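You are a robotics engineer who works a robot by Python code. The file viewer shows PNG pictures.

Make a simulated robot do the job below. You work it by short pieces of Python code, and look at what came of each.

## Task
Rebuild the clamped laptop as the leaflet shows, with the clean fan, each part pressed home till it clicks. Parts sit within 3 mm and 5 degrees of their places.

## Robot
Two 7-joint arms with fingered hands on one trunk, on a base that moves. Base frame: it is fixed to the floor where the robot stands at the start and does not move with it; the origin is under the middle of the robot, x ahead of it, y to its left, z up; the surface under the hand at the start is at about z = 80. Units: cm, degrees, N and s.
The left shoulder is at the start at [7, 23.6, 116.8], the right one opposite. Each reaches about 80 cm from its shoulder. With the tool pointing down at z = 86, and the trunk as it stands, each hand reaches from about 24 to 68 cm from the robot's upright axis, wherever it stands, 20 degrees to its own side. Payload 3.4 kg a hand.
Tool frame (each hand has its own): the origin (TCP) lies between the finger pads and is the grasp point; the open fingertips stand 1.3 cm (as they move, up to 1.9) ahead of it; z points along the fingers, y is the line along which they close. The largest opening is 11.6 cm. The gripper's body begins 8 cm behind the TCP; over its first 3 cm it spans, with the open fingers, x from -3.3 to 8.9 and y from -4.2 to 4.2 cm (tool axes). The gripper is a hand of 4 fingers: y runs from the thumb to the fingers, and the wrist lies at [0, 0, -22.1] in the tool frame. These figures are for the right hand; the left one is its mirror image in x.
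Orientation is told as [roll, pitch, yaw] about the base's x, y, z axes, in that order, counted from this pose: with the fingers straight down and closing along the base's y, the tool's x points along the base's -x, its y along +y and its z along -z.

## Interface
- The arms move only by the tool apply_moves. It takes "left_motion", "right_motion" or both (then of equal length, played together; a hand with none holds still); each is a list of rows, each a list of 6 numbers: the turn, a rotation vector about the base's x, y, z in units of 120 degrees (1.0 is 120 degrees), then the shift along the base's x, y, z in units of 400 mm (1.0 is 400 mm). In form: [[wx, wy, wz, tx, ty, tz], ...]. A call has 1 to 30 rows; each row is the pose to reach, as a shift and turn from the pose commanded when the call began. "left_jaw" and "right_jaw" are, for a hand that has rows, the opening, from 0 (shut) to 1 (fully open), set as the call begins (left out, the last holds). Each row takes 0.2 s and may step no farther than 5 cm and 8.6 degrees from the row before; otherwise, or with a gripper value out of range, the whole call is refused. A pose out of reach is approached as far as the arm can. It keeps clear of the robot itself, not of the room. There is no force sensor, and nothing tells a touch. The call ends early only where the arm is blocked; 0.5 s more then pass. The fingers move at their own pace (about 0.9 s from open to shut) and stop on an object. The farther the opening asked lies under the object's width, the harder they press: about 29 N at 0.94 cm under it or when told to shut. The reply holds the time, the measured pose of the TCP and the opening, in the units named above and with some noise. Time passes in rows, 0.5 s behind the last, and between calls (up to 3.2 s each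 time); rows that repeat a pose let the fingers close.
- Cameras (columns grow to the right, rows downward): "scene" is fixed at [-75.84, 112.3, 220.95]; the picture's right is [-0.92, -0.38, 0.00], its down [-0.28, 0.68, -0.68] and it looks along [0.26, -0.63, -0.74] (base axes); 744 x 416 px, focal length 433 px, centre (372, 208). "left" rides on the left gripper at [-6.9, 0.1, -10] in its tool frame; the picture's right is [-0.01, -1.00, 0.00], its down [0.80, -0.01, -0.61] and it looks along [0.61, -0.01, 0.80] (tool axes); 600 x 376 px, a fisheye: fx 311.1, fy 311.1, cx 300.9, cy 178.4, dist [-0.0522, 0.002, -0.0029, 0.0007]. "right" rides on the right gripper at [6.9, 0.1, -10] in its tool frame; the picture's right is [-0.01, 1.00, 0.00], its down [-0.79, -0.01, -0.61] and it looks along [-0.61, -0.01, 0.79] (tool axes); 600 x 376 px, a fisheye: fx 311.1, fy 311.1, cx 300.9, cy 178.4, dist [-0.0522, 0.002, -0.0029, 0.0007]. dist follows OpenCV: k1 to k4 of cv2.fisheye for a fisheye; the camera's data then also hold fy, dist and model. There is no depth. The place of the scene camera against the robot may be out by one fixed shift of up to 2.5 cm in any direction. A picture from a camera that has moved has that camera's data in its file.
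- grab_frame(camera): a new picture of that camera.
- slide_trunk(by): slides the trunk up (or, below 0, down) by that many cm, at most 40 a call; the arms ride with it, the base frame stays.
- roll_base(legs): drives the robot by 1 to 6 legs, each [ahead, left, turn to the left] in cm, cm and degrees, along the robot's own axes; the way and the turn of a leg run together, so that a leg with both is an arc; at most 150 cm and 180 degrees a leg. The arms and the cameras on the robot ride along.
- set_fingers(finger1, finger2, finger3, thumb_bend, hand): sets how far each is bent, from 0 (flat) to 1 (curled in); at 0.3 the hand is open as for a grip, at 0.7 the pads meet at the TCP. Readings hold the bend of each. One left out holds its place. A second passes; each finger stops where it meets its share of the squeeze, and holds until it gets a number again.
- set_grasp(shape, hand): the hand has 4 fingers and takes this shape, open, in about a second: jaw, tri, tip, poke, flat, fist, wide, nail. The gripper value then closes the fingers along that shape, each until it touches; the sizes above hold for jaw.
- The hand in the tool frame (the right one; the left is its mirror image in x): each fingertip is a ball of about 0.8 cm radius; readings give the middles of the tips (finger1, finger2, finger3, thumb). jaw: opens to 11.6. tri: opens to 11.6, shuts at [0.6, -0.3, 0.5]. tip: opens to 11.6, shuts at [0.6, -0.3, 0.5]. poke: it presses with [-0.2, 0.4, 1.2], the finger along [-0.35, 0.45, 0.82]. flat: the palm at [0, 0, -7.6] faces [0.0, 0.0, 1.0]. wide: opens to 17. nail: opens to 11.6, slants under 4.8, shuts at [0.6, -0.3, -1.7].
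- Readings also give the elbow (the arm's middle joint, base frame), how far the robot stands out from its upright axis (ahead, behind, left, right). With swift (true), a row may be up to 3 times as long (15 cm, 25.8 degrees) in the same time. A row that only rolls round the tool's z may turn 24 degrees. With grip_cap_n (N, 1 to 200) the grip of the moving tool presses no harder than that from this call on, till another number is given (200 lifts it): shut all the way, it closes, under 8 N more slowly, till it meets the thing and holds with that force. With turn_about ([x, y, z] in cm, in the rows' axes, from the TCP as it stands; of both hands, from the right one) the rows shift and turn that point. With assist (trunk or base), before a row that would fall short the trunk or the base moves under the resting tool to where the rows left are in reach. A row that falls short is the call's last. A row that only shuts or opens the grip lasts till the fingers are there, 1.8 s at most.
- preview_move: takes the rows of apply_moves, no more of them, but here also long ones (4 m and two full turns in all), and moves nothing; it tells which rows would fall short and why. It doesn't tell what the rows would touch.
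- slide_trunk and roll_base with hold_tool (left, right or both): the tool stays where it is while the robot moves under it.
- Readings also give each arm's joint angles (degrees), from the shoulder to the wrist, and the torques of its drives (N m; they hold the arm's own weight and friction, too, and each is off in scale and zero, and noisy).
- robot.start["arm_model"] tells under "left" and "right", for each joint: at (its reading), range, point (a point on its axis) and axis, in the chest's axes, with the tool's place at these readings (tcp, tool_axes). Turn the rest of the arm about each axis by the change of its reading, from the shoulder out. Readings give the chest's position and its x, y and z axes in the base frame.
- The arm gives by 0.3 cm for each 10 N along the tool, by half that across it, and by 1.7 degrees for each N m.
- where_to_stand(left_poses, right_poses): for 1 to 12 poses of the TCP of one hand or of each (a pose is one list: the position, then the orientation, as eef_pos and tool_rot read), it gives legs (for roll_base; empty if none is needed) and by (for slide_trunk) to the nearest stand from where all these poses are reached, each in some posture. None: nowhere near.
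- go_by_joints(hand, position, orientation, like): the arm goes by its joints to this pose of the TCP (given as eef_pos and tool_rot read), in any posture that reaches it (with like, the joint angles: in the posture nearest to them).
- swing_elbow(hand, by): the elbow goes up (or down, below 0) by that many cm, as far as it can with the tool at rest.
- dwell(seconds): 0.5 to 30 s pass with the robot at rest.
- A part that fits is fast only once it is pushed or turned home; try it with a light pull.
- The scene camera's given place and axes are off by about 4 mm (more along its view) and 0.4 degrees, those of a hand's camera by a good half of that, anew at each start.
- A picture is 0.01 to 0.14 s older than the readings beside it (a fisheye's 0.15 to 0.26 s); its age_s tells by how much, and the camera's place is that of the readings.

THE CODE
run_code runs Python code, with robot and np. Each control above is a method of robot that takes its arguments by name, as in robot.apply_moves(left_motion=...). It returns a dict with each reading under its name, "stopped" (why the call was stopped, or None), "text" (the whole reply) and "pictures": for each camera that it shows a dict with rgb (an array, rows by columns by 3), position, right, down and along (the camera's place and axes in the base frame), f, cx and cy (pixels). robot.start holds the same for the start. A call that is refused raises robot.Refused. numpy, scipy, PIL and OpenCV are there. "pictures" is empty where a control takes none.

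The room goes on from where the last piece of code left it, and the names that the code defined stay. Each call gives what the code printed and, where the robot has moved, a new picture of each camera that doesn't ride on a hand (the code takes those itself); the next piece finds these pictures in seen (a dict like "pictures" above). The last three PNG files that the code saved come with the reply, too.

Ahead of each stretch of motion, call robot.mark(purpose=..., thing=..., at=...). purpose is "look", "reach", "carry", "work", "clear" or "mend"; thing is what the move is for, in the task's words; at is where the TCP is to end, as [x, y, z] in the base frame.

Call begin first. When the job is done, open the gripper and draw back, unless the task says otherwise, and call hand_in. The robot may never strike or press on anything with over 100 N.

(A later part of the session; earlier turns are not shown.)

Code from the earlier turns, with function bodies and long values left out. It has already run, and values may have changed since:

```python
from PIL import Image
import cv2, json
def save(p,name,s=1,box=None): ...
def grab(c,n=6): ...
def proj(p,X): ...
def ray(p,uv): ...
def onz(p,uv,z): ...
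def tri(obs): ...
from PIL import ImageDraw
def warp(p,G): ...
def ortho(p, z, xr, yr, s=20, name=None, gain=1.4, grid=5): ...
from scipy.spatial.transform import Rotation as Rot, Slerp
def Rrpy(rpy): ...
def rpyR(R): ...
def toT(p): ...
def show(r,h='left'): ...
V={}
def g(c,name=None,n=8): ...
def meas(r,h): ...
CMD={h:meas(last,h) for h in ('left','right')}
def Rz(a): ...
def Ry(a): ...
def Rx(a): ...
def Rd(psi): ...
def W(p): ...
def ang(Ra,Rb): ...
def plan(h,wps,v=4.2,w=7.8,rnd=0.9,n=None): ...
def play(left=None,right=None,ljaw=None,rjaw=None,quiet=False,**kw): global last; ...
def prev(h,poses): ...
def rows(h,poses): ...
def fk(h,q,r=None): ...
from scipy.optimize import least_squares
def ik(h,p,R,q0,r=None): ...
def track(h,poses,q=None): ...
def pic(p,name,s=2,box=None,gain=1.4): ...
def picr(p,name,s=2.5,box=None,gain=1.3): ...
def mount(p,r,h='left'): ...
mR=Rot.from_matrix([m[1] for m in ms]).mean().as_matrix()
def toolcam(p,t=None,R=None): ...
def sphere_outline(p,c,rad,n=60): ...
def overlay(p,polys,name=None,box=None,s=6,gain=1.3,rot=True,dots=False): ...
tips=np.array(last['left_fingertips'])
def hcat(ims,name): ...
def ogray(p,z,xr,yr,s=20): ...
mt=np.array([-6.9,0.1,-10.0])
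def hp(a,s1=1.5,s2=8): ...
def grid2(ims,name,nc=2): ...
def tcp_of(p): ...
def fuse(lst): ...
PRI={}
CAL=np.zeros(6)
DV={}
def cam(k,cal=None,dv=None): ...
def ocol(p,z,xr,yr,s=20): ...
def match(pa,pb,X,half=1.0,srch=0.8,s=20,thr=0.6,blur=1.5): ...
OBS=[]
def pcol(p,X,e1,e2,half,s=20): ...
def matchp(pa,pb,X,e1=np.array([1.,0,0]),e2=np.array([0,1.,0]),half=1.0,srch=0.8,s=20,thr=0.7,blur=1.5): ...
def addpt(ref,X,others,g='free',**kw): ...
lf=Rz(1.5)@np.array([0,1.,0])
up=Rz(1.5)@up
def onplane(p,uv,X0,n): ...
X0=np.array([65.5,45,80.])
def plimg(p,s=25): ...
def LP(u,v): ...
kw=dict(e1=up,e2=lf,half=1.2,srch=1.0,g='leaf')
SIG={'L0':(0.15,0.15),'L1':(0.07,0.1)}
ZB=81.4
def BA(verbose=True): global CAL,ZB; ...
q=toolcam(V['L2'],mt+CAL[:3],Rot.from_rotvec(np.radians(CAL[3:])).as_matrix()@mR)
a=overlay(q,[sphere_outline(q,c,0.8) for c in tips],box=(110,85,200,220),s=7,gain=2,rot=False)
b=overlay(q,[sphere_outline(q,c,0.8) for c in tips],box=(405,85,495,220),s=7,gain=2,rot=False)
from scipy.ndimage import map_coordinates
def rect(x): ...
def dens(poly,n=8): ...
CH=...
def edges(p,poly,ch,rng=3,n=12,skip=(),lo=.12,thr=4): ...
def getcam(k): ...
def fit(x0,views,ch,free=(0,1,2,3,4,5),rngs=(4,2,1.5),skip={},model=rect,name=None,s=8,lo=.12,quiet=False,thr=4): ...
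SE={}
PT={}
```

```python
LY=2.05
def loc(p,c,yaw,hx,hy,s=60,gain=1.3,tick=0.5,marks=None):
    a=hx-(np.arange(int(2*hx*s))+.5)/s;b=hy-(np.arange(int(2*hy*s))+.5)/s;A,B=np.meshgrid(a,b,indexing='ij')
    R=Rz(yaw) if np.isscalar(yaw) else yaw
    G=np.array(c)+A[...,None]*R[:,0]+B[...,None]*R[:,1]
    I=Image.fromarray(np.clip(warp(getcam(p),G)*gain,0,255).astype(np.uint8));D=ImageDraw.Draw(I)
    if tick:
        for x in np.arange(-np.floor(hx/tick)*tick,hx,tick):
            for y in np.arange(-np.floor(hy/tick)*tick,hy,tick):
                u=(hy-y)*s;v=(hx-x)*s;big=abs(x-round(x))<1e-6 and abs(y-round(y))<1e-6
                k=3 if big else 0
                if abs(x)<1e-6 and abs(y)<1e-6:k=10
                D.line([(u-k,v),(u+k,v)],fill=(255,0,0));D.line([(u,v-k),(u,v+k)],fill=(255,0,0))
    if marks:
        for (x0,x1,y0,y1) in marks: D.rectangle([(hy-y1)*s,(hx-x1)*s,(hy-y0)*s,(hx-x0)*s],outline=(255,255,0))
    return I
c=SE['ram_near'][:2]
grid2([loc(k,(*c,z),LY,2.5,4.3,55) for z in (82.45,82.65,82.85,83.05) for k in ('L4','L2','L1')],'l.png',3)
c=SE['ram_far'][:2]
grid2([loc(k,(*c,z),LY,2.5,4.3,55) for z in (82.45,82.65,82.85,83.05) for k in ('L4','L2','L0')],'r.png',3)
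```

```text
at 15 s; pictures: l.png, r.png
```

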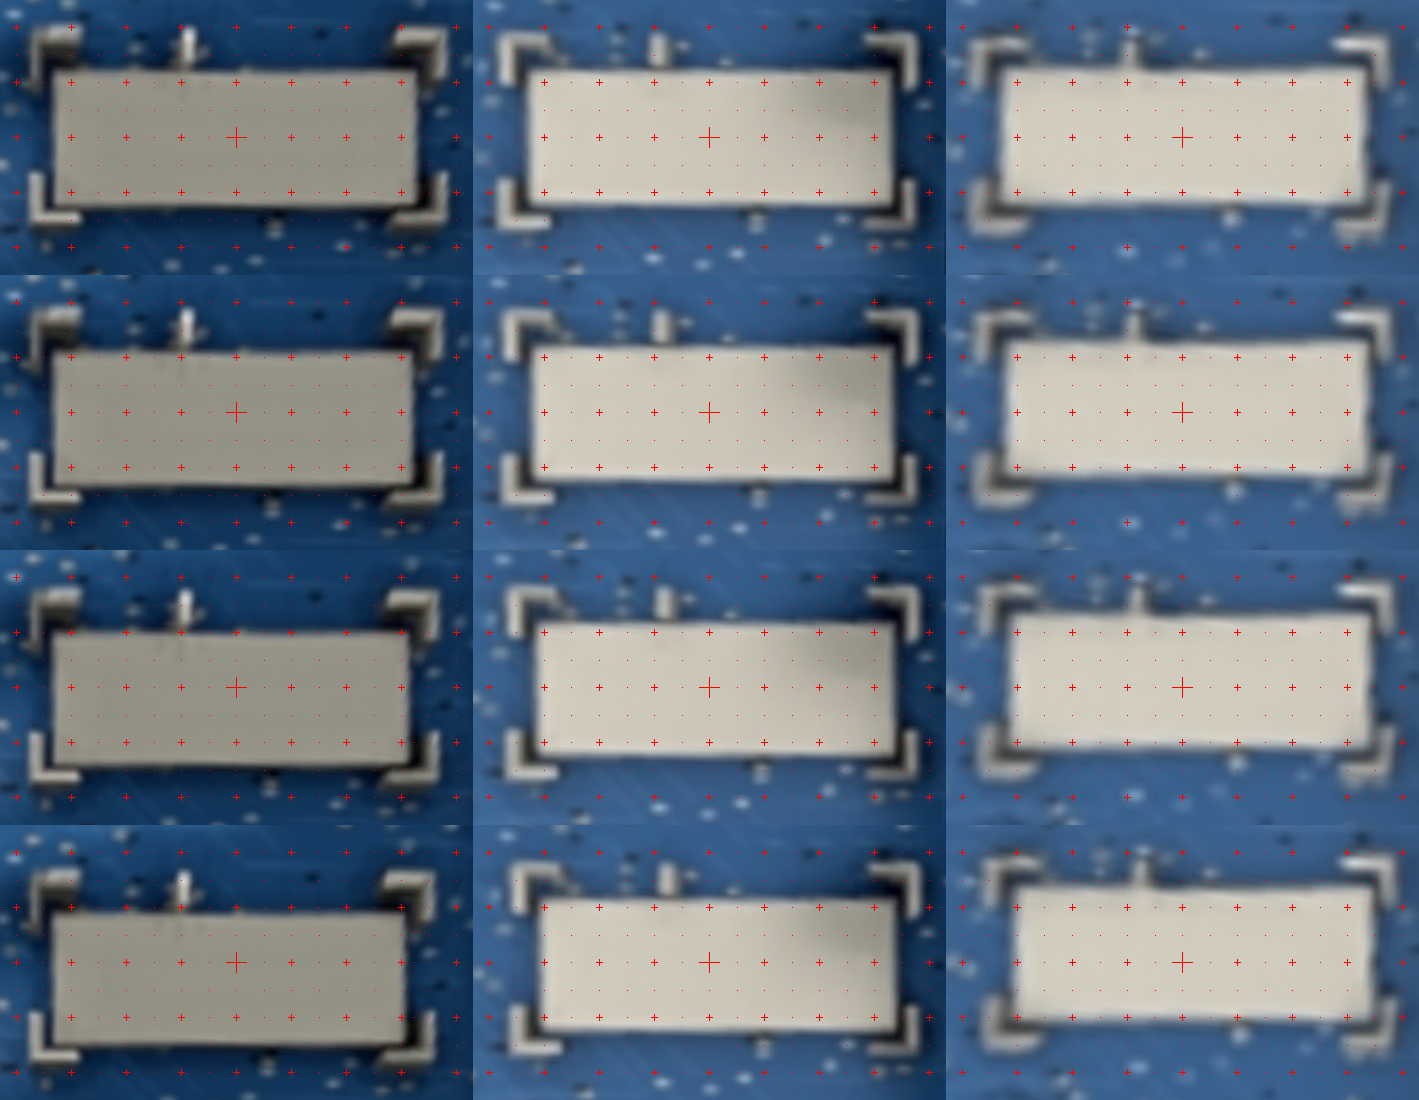

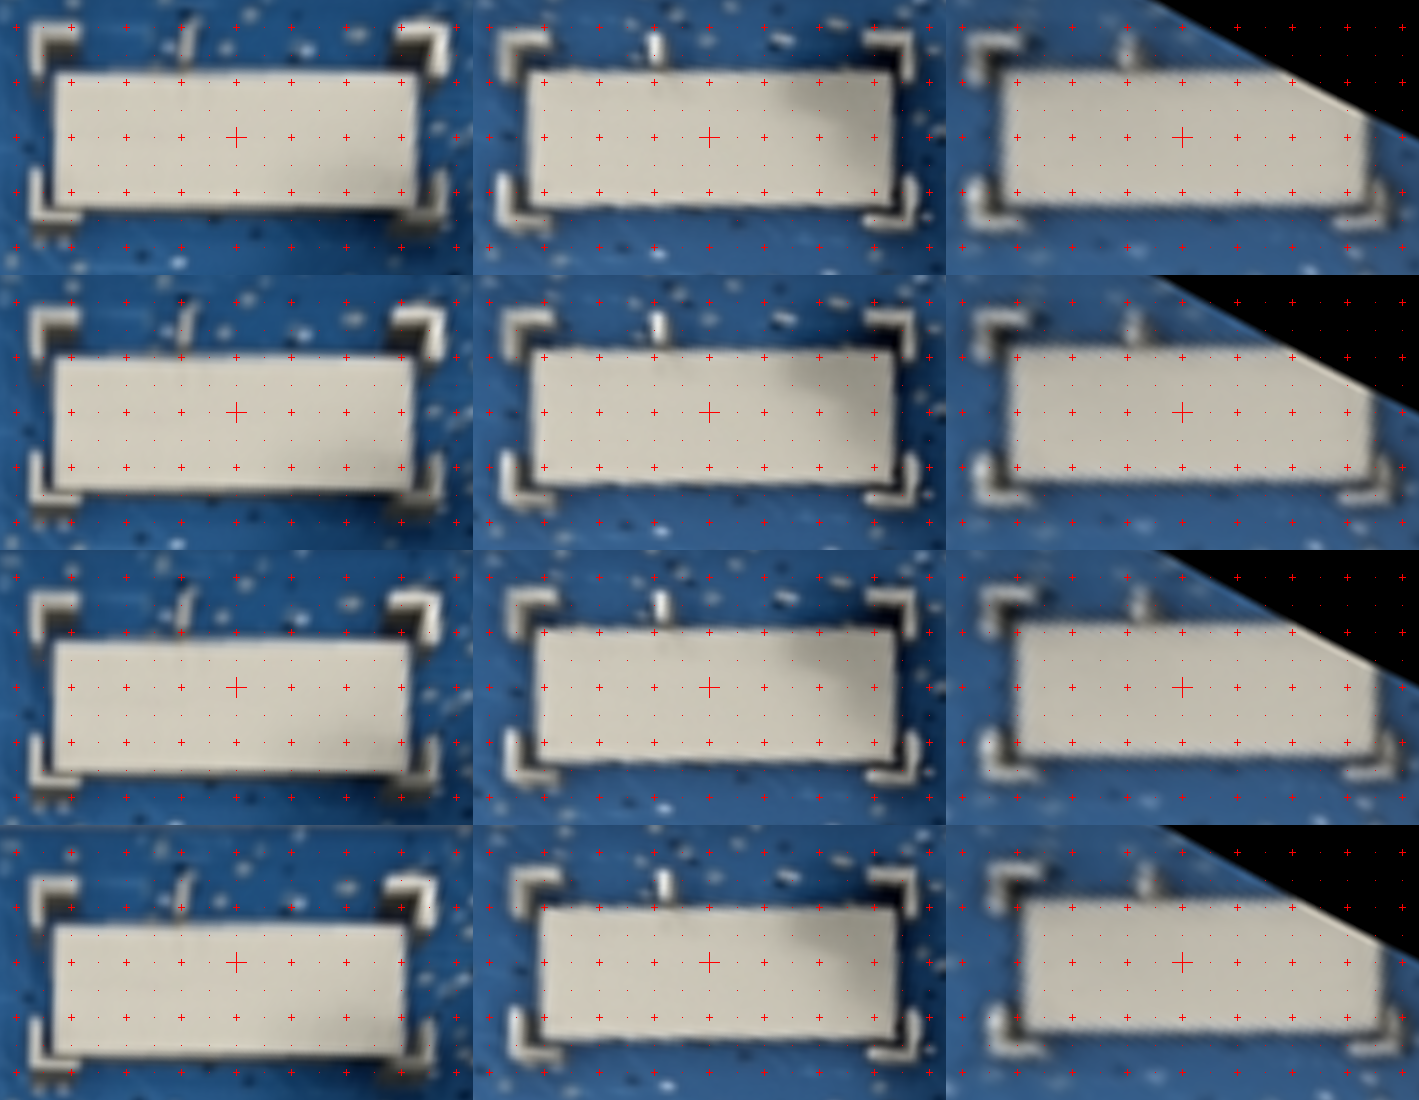

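```python
SEAT={}
for k in ('ram_far','ram_near'):
    SEAT[k]=np.r_[SE[k][:2]+0.1*Rz(LY)[:2,0],82.39]
c=PT['ramB'][:3]+0.12*Rz(PT['ramB'][3])[:,0];print(c)
psi=PT['ramB'][3]-90
robot.mark(purpose='reach',thing='memory module',at=W((c[0],c[1],81)))
r=robot.set_grasp(shape='nail',hand='left');last=r;show(r);print(r['left_bend'])
tgt=c+np.array([0,0,5.5])-Rd(psi)@np.array([-0.6,-0.3,0])
pl=plan('left',[(tgt,Rd(psi))])
print(track('left',pl))
r=play(left=pl,ljaw=4.2/11.6);print(r['left_bend'])
NV=[6]
def snap(free=True,n=8,name=None):
    k='L%d'%NV[0];NV[0]+=1;g('left',k,n)
    lst=[tcp_of(V[k]),meas(last,'left')]
    if free: lst.append(CMD['left'])
    PRI[k]=fuse(lst);print(k,'tcp',np.round(PRI[k][0],2),np.round(rpyR(PRI[k][1]),1),'pic',np.round(tcp_of(V[k])[0],2))
    if name:picr(V[k],name)
    return k
k=snap(name='l.png')
```

```text
[57.13917993 -5.49469702 80.6964576 ]
t 16.0 stopped None | posT [45.96 -3.81 95.83] rpyT [0.0e+00 1.0e-01 1.8e+02] w 11.55
  q [81.2, 19.7, -79.3, 112.2, 84.8, -100.1, 1.1] tq [15.03, -0.26, 4.28, 1.15, 0.0, 0.02, -0.03] tips [[-1.87, 6.6, 0.52], [1.84, 6.5, 0.53], [1.88, -6.59, 0.47], [-1.89, -6.65, 0.51]]
[0.3, 0.3, 0.3, 0.3]
(array([ 73.8,  10.2, -84. ,  78.2,  73.8, -89.5,  25.2]), np.float64(0.0))
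t 18.1 stopped None | posT [57.54 -5.04 86.22] rpyT [  -0.3    0.  -131.6] w 4.21
  q [73.2, 10.7, -83.8, 79.2, 73.3, -90.0, 25.8] tq [17.42, -0.32, 4.22, 2.58, 0.04, 0.13, 0.01] tips [[-1.87, 2.55, -1.47], [1.87, 2.61, -1.52], [1.86, -2.62, -1.39], [-1.92, -2.68, -1.5]]
  err [-0.22  0.21  0.02] [0.2 0.2 0.1]
[0.6, 0.6, 0.6, 0.48]
L6 tcp [57.64 -5.11 86.18] [  -0.2    0.  -131.6] pic [57.61 -5.06 86.12]
at 18 s; pictures: scene, l.png
```

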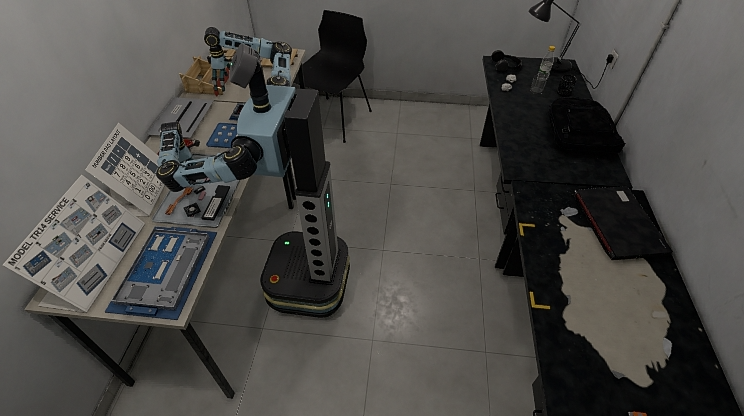

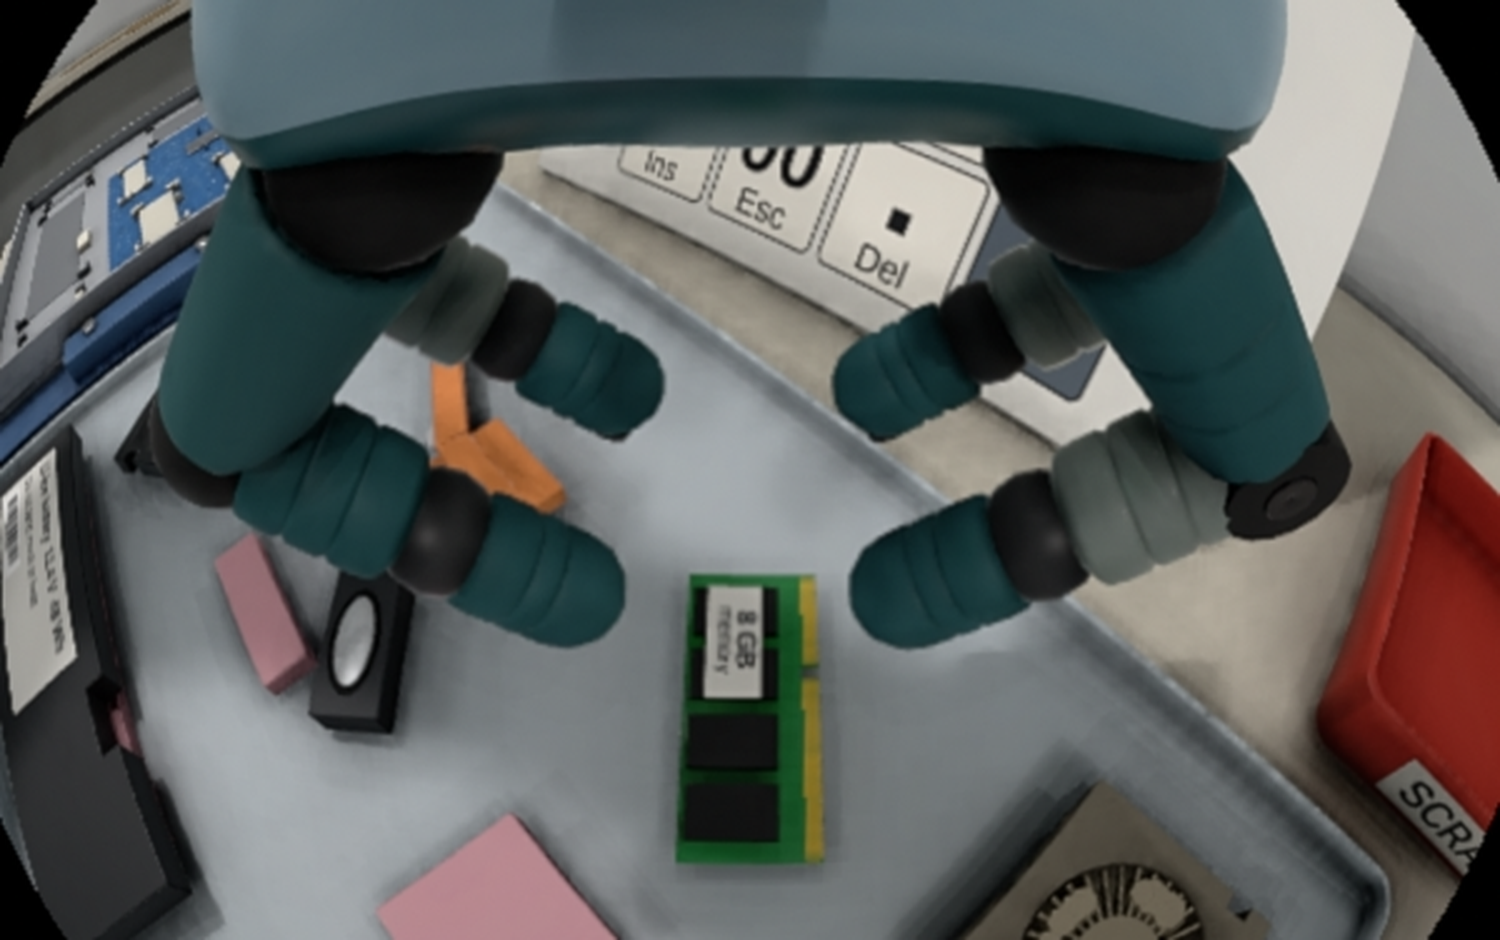

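```python
def tc(k): return toolcam(V[k] if isinstance(k,str) else k,mt+CAL[:3],Rot.from_rotvec(np.radians(CAL[3:])).as_matrix()@mR)
q=tc('L6');tips=np.array(last['left_fingertips'])
overlay(q,[sphere_outline(q,c,0.8) for c in tips],'l.png',box=(150,100,450,290),s=5,gain=1.8)
# side view of fingers in planes x=+1.87 and x=-1.87 (tool frame)
def side(q,x,s=60):
    zs=-9+(np.arange(10*s)+.5)/s;ys=-9+(np.arange(18*s)+.5)/s;Z,Y=np.meshgrid(zs,ys,indexing='ij')
    I=Image.fromarray(np.clip(warp(q,np.stack([np.full_like(Z,x),Y,Z],-1))*1.7,0,255).astype(np.uint8));D=ImageDraw.Draw(I)
    for z in range(-9,2):
        for y in range(-9,10):
            u=(y+9)*s;v=(z+9)*s;k=8 if z==0 and y==0 else 2;D.line([(u-k,v),(u+k,v)],fill=(255,0,0));D.line([(u,v-k),(u,v+k)],fill=(255,0,0))
    return I
side(q,1.87).save('r.png')
CH['sat']=lambda a:a.max(-1)-a[...,2]*1.3
x=fit([57.14,-5.5,80.7,-41.66,3,6.96,0,0],['L6','L5','L1'],'sat',name='s.png',s=6)
x=fit([57.14,-5.5,80.7,-41.66,3,6.96,0,0],['L6'],'sat',free=(0,1,2,3))
```

```text
[57.17, -5.58, 80.64, -41.53, 3.13, 6.99, 0.0, 0.0] n 116 med 0.17
[57.21, -5.64, 80.68, -41.57, 3.0, 6.96, 0.0, 0.0] n 48 med 0.09
at 18 s; pictures: l.png, r.png, s.png
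```

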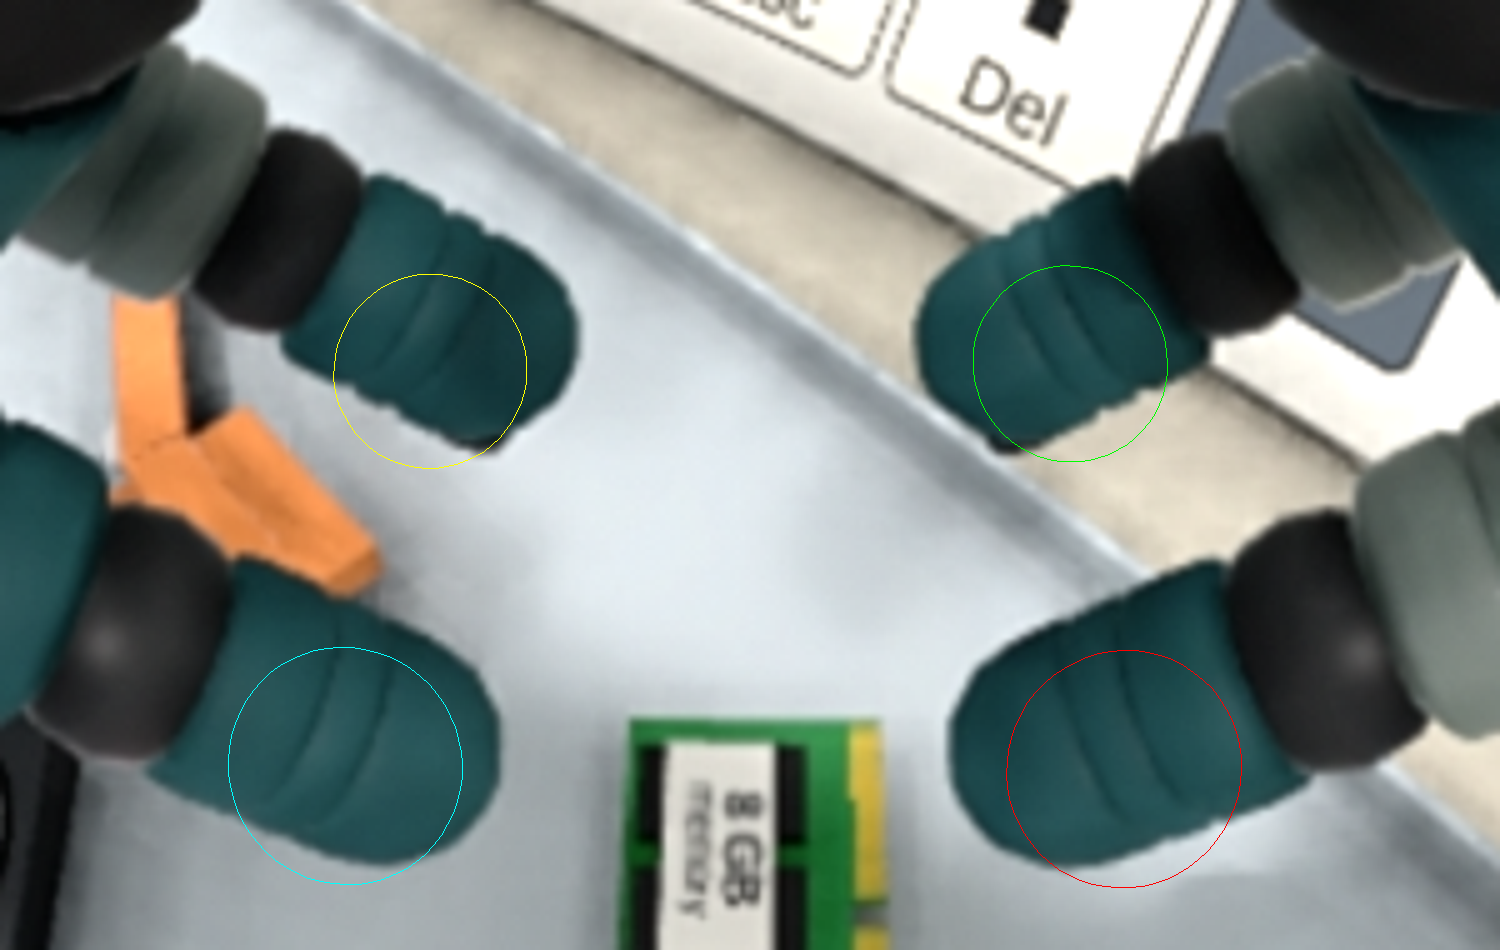

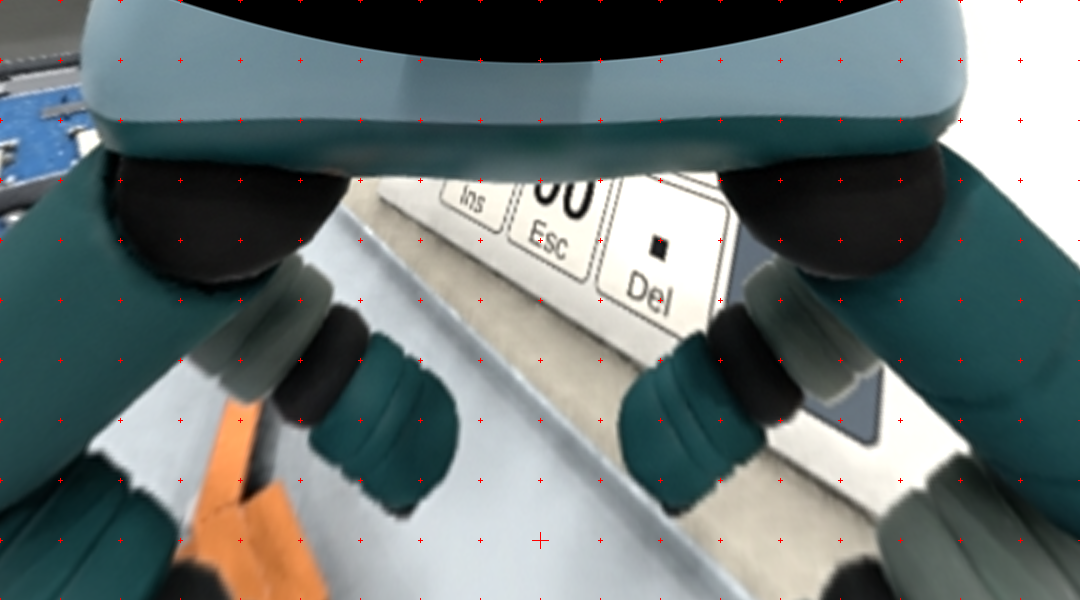

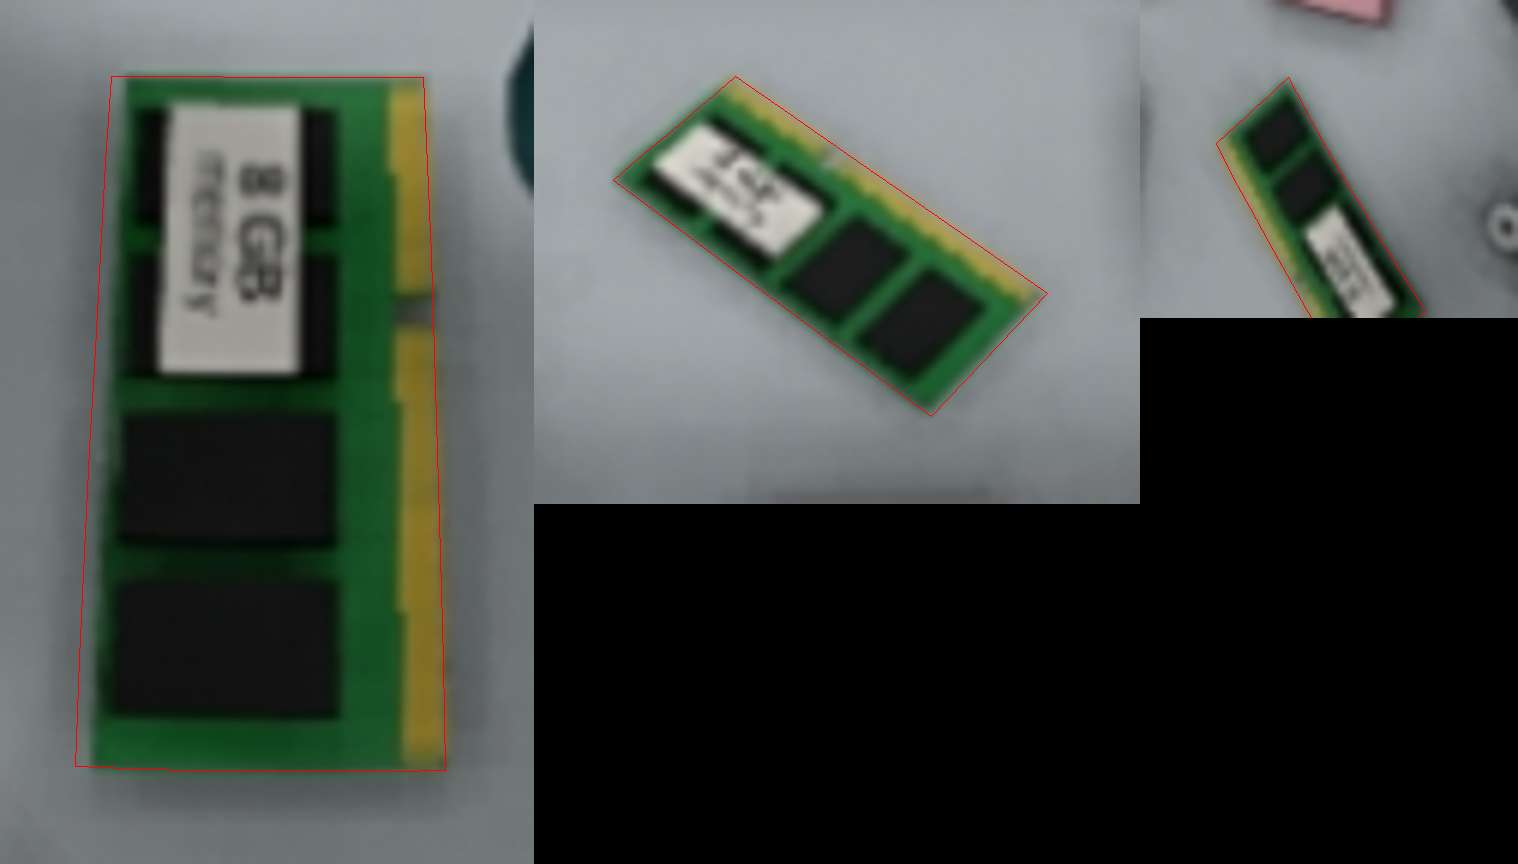

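```python
FB=fit([49.2,-6.5,81.3,0,4,4,0,0],['L5','L1'],'red',name='l.png',s=7)
FB2=fit([48.3,4.2,81.3,0,1.6,5,0,0],['L5','L1','L4','L6'],'red')
def vside(p,a,b,z0,z1,s=80,gain=1.5):
    a=np.array(a,float);b=np.array(b,float);L=np.linalg.norm(b-a);t=(np.arange(int(L*s))+.5)/s;z=z1-(np.arange(int((z1-z0)*s))+.5)/s
    Z,T=np.meshgrid(z,t,indexing='ij');xy=a+T[...,None]*(b-a)/L
    I=Image.fromarray(np.clip(warp(getcam(p),np.concatenate([xy,Z[...,None]],-1))*gain,0,255).astype(np.uint8));D=ImageDraw.Draw(I)
    for zz in np.arange(np.ceil(z0*5)/5,z1,.2):
        v=(z1-zz)*s;D.line([(0,v),(12,v)],fill=(255,255,0));D.text((14,v-5),'%.1f'%zz,fill=(255,255,0));D.line([(I.width/2-4,v),(I.width/2+4,v)],fill=(255,255,0))
    return I
P2=rect(FB2);P1=rect(FB)
def ext(a,b,e=.7):
    d=(b-a)/np.linalg.norm(b-a);return (a-d*e)[:2],(b+d*e)[:2]
grid2([vside('L5',*ext(P2[3],P2[2]),79.4,82),vside('L6',*ext(P2[1],P2[2]),79.4,82),vside('L4',*ext(P2[0],P2[3]),79.4,82),vside('L1',*ext(P1[0],P1[3]),79.4,82),vside('L5',*ext(P1[3],P1[2]),79.4,82),vside('L1',*ext(P1[0],P1[1]),79.4,82)],'r.png',3)
grid2([ortho(cam(k),z,(55,61),(25,33),50,grid=1) for z in (83.2,83.6,84) for k in ('L4','L2','L5')],'s.png',3)
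```

```text
[49.74, -6.31, 81.16, 1.66, 3.94, 3.96, 0.0, 0.0] n 96 med 0.1
[48.5, 4.57, 81.07, 1.66, 1.56, 5.04, 0.0, 0.0] n 192 med 0.19
at 18 s; pictures: l.png, r.png, s.png
```

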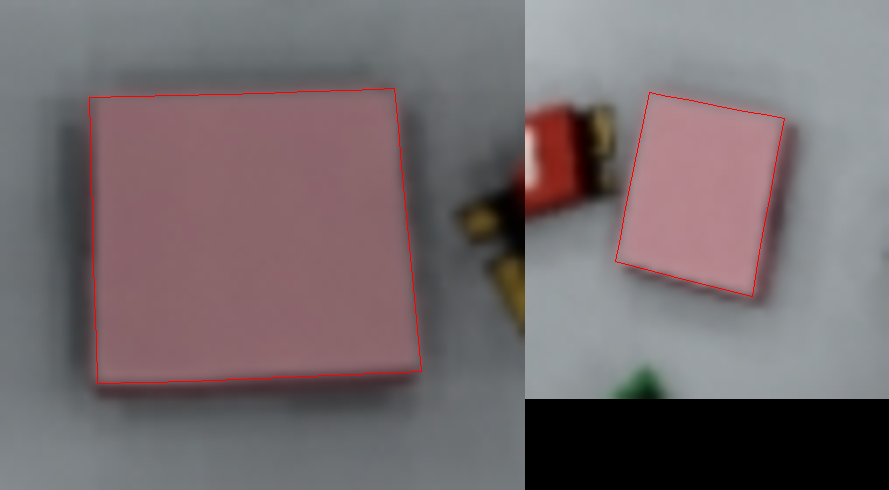

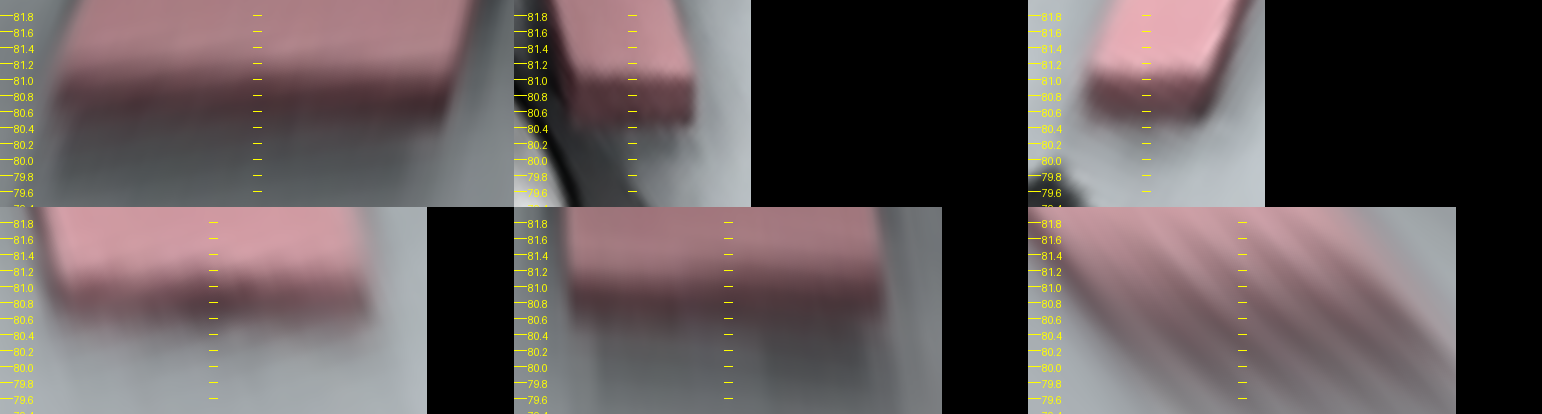

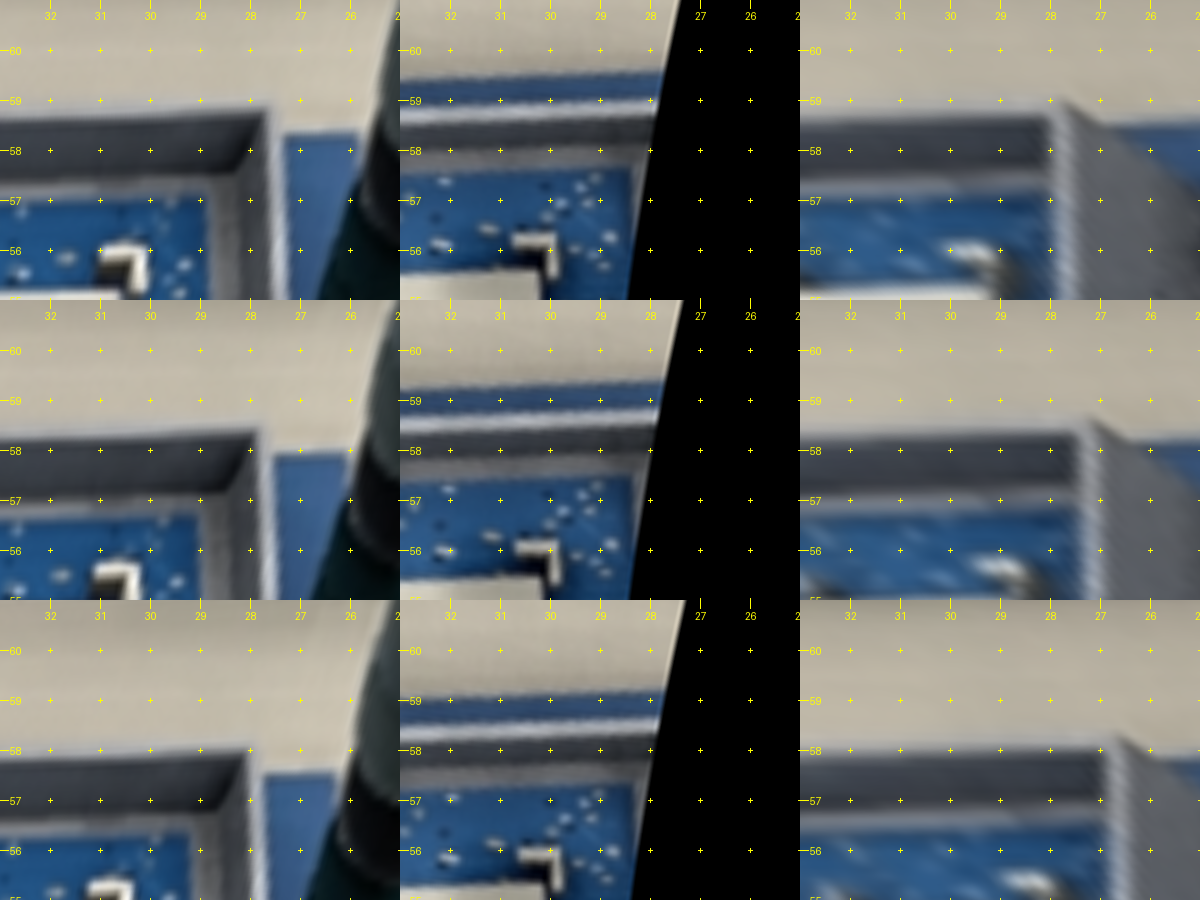

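```python
def snap(free=False,n=8,name=None):
    k='L%d'%NV[0];NV[0]+=1;g('left',k,n)
    lst=[tcp_of(V[k]),tcp_of(V[k]),meas(last,'left')]
    PRI[k]=fuse(lst);print(k,'tcp',np.round(PRI[k][0],2),np.round(rpyR(PRI[k][1]),1),'-cmd',np.round(PRI[k][0]-CMD['left'][0],2))
    if name:picr(V[k],name)
    return k
psi=-131.55
tgt=np.array([57.17,-5.6,80.0])+np.array([0.1,-0.12,0])
pl=plan('left',[((tgt[0],tgt[1],82),Rd(psi),2.5),(tgt,Rd(psi),1.0)],rnd=.6)
print(len(pl))
r=play(left=pl)
k=snap(name='l.png')
x=fit([57.17,-5.6,80.68,-41.66,3,6.96,0,0],[k],'sat',free=(0,1,2,3))
side(tc(k),1.87).save('r.png')
```

```text
5
t 19.5 stopped None | posT [57.17 -5.54 79.85] rpyT [-3.000e-01  1.000e-01 -1.318e+02] w 4.2
  q [67.5, 8.3, -87.1, 74.1, 68.5, -83.7, 24.4] tq [16.86, -1.52, 3.53, 2.4, 0.02, 0.04, -0.08] tips [[-1.87, 2.73, -1.46], [1.91, 2.66, -1.53], [1.89, -2.64, -1.57], [-1.92, -2.68, -1.5]]
  err [-0.1   0.18 -0.15] [ 0.3  0.2 -0.2]
L7 tcp [57.07 -5.64 79.85] [-2.000e-01  1.000e-01 -1.318e+02] -cmd [-0.2   0.08 -0.15]
[57.02, -5.57, 80.62, -41.71, 3.0, 6.96, 0.0, 0.0] n 47 med 0.11
at 20 s; pictures: scene, l.png, r.png
```

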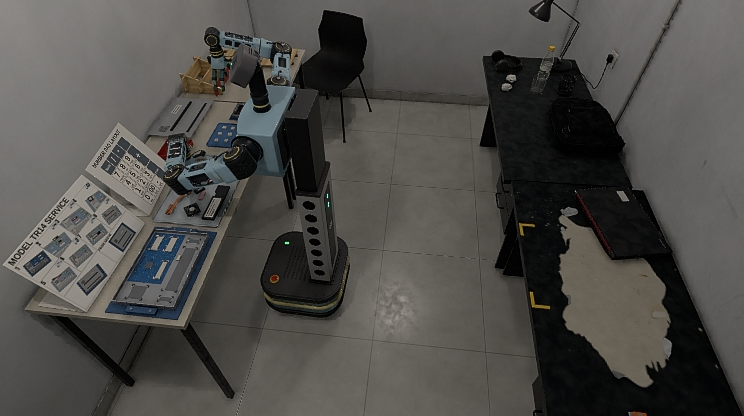

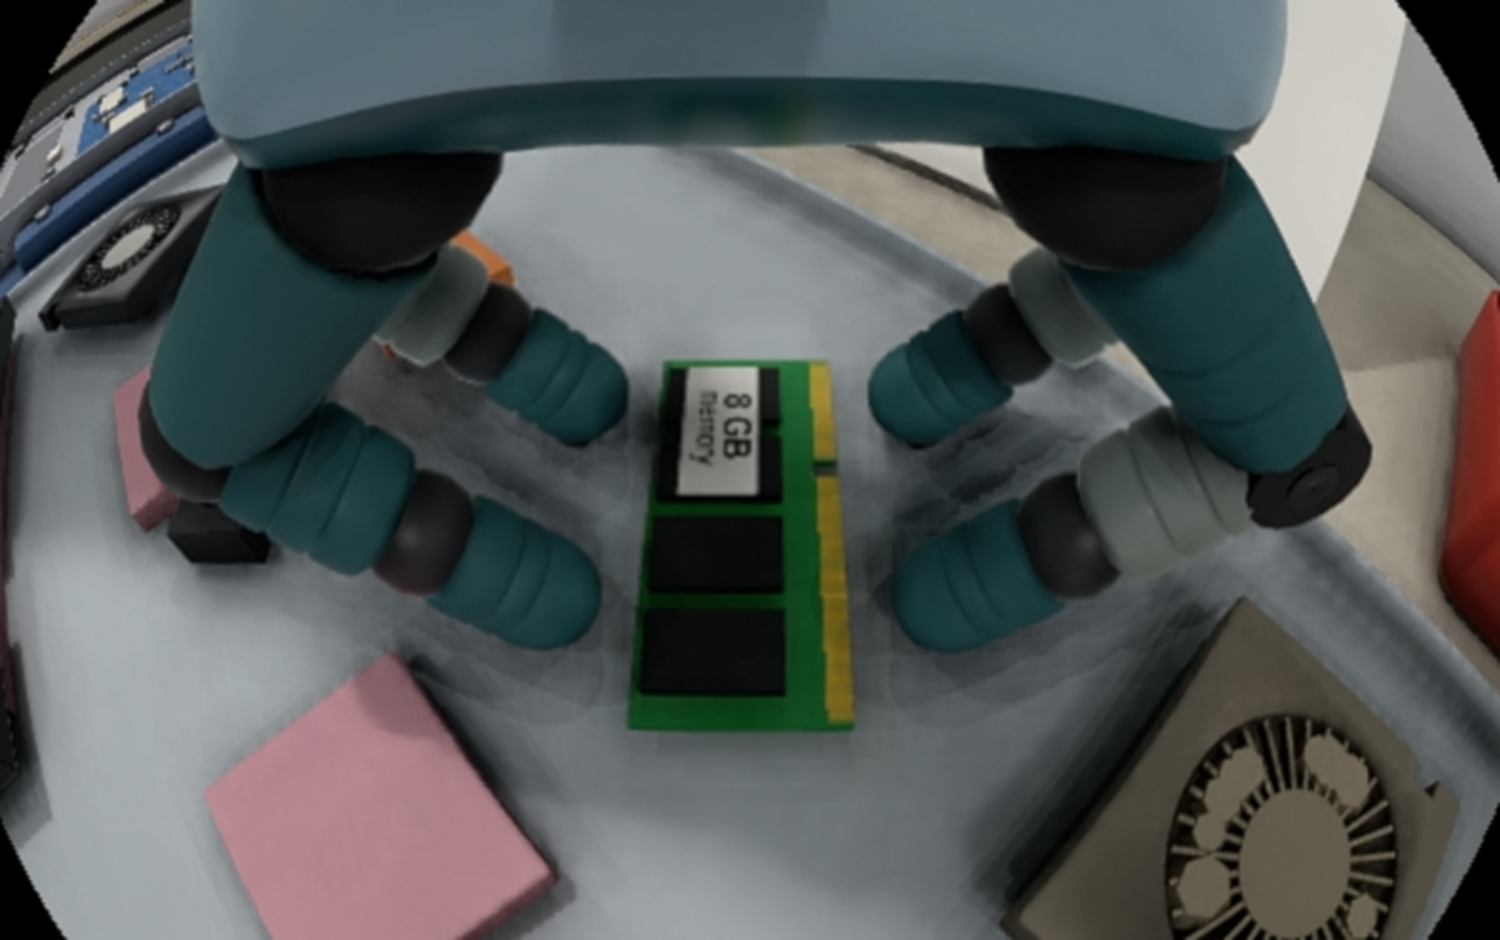

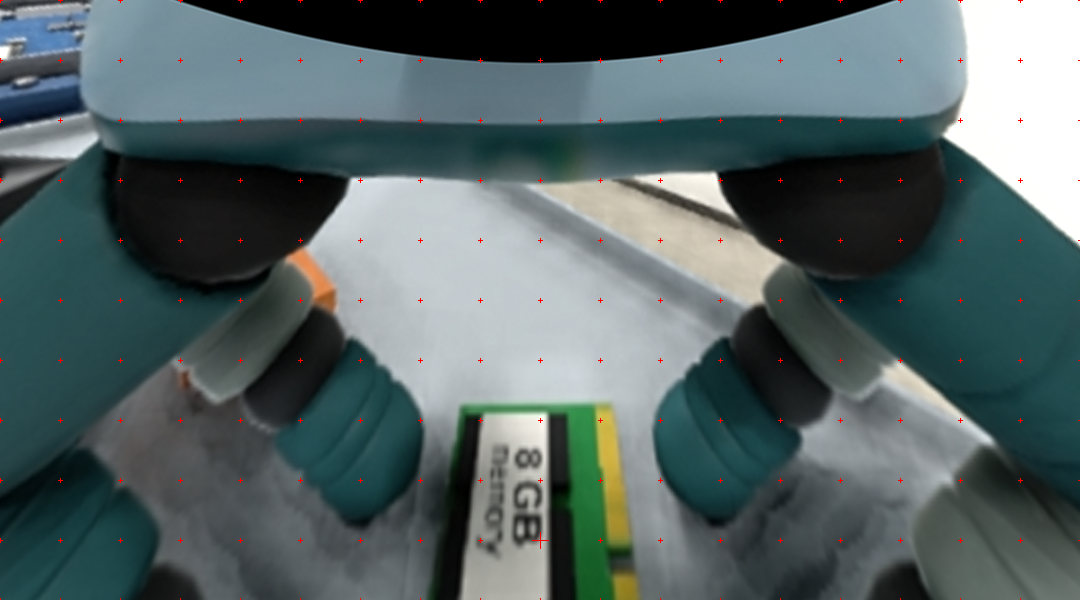

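```python
k=snap()
x=fit([57.17,-5.6,80.68,-41.66,3,6.96,0,0],[k],'sat',free=(0,1,2,3))
def rel(k,x):
    t,R=PRI[k];return np.round(R.T@(x[:3]-t),3)
print('ram in tool',rel(k,x))
p,R=CMD['left']
r=play(left=[(p+[0,0,-.15],R),(p+[0,0,-.3],R),(p+[0,0,-.3],R)])
k=snap()
x=fit([57.17,-5.6,80.68,-41.66,3,6.96,0,0],[k],'sat',free=(0,1,2,3));print('ram in tool',rel(k,x))
side(tc(k),1.87).save('r.png')
```

```text
L8 tcp [57.07 -5.64 79.85] [-2.000e-01  1.000e-01 -1.318e+02] -cmd [-0.2   0.08 -0.15]
[57.02, -5.57, 80.62, -41.73, 3.0, 6.96, 0.0, 0.0] n 47 med 0.1
ram in tool [ 0.02  -0.081 -0.767]
t 20.2 stopped None | posT [57.24 -5.63 79.88] rpyT [-2.000e-01  1.000e-01 -1.318e+02] w 4.18
  q [67.4, 8.2, -87.0, 73.9, 68.4, -83.6, 24.3] tq [14.66, -0.86, 3.06, 2.71, 0.24, 0.06, -0.06] tips [[-1.87, 2.73, -1.46], [1.91, 2.66, -1.53], [1.89, -2.64, -1.57], [-1.92, -2.68, -1.5]]
  err [-0.03  0.09  0.18] [ 0.2  0.1 -0.2]
L9 tcp [57.12 -5.68 79.83] [-1.000e-01  1.000e-01 -1.318e+02] -cmd [-0.15  0.04  0.13]
[57.0, -5.61, 80.71, -41.8, 3.0, 6.96, 0.0, 0.0] n 47 med 0.11
ram in tool [-0.03  -0.138 -0.882]
at 20 s; pictures: scene, r.png
```

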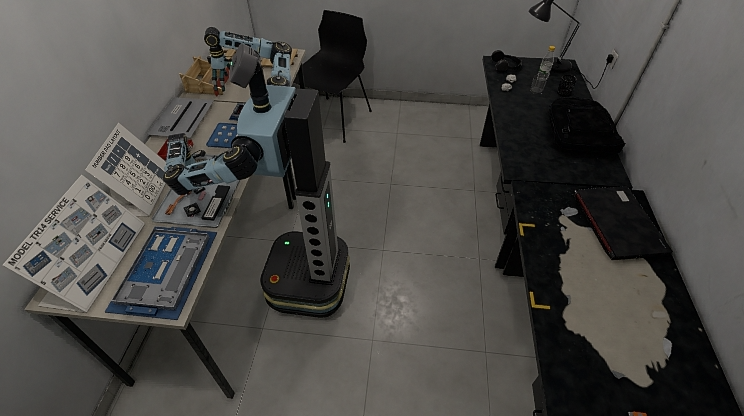

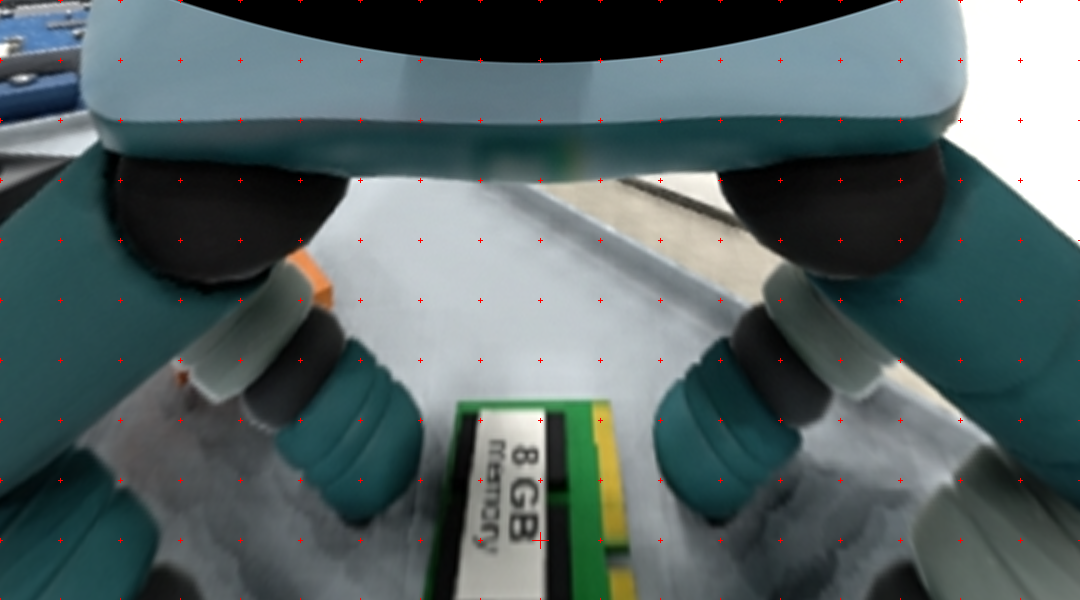

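```python
p,R=CMD['left']
r=play(left=[(p,R)],ljaw=0,grip_cap_n=5);print(r['left_bend'])
k=snap(name='l.png')
side(tc(k),1.87).save('r.png')
```

```text
t 21.0 stopped None | posT [57.17 -5.69 79.64] rpyT [-3.000e-01  1.000e-01 -1.318e+02] w 2.39
  q [67.3, 8.2, -87.1, 73.8, 68.4, -83.5, 24.3] tq [17.26, -1.77, 3.63, 2.32, 0.12, -0.02, 0.03] tips [[-1.87, 2.03, -1.64], [1.89, 2.01, -1.72], [1.85, -2.14, -1.68], [-1.86, -1.96, -1.66]]
  err [-0.1   0.03 -0.06] [ 0.3  0.2 -0.2]
[0.66, 0.66, 0.65, 0.48]
L10 tcp [57.08 -5.64 79.73] [-2.000e-01  1.000e-01 -1.318e+02] -cmd [-0.19  0.08  0.03]
at 21 s; pictures: scene, l.png, r.png
```

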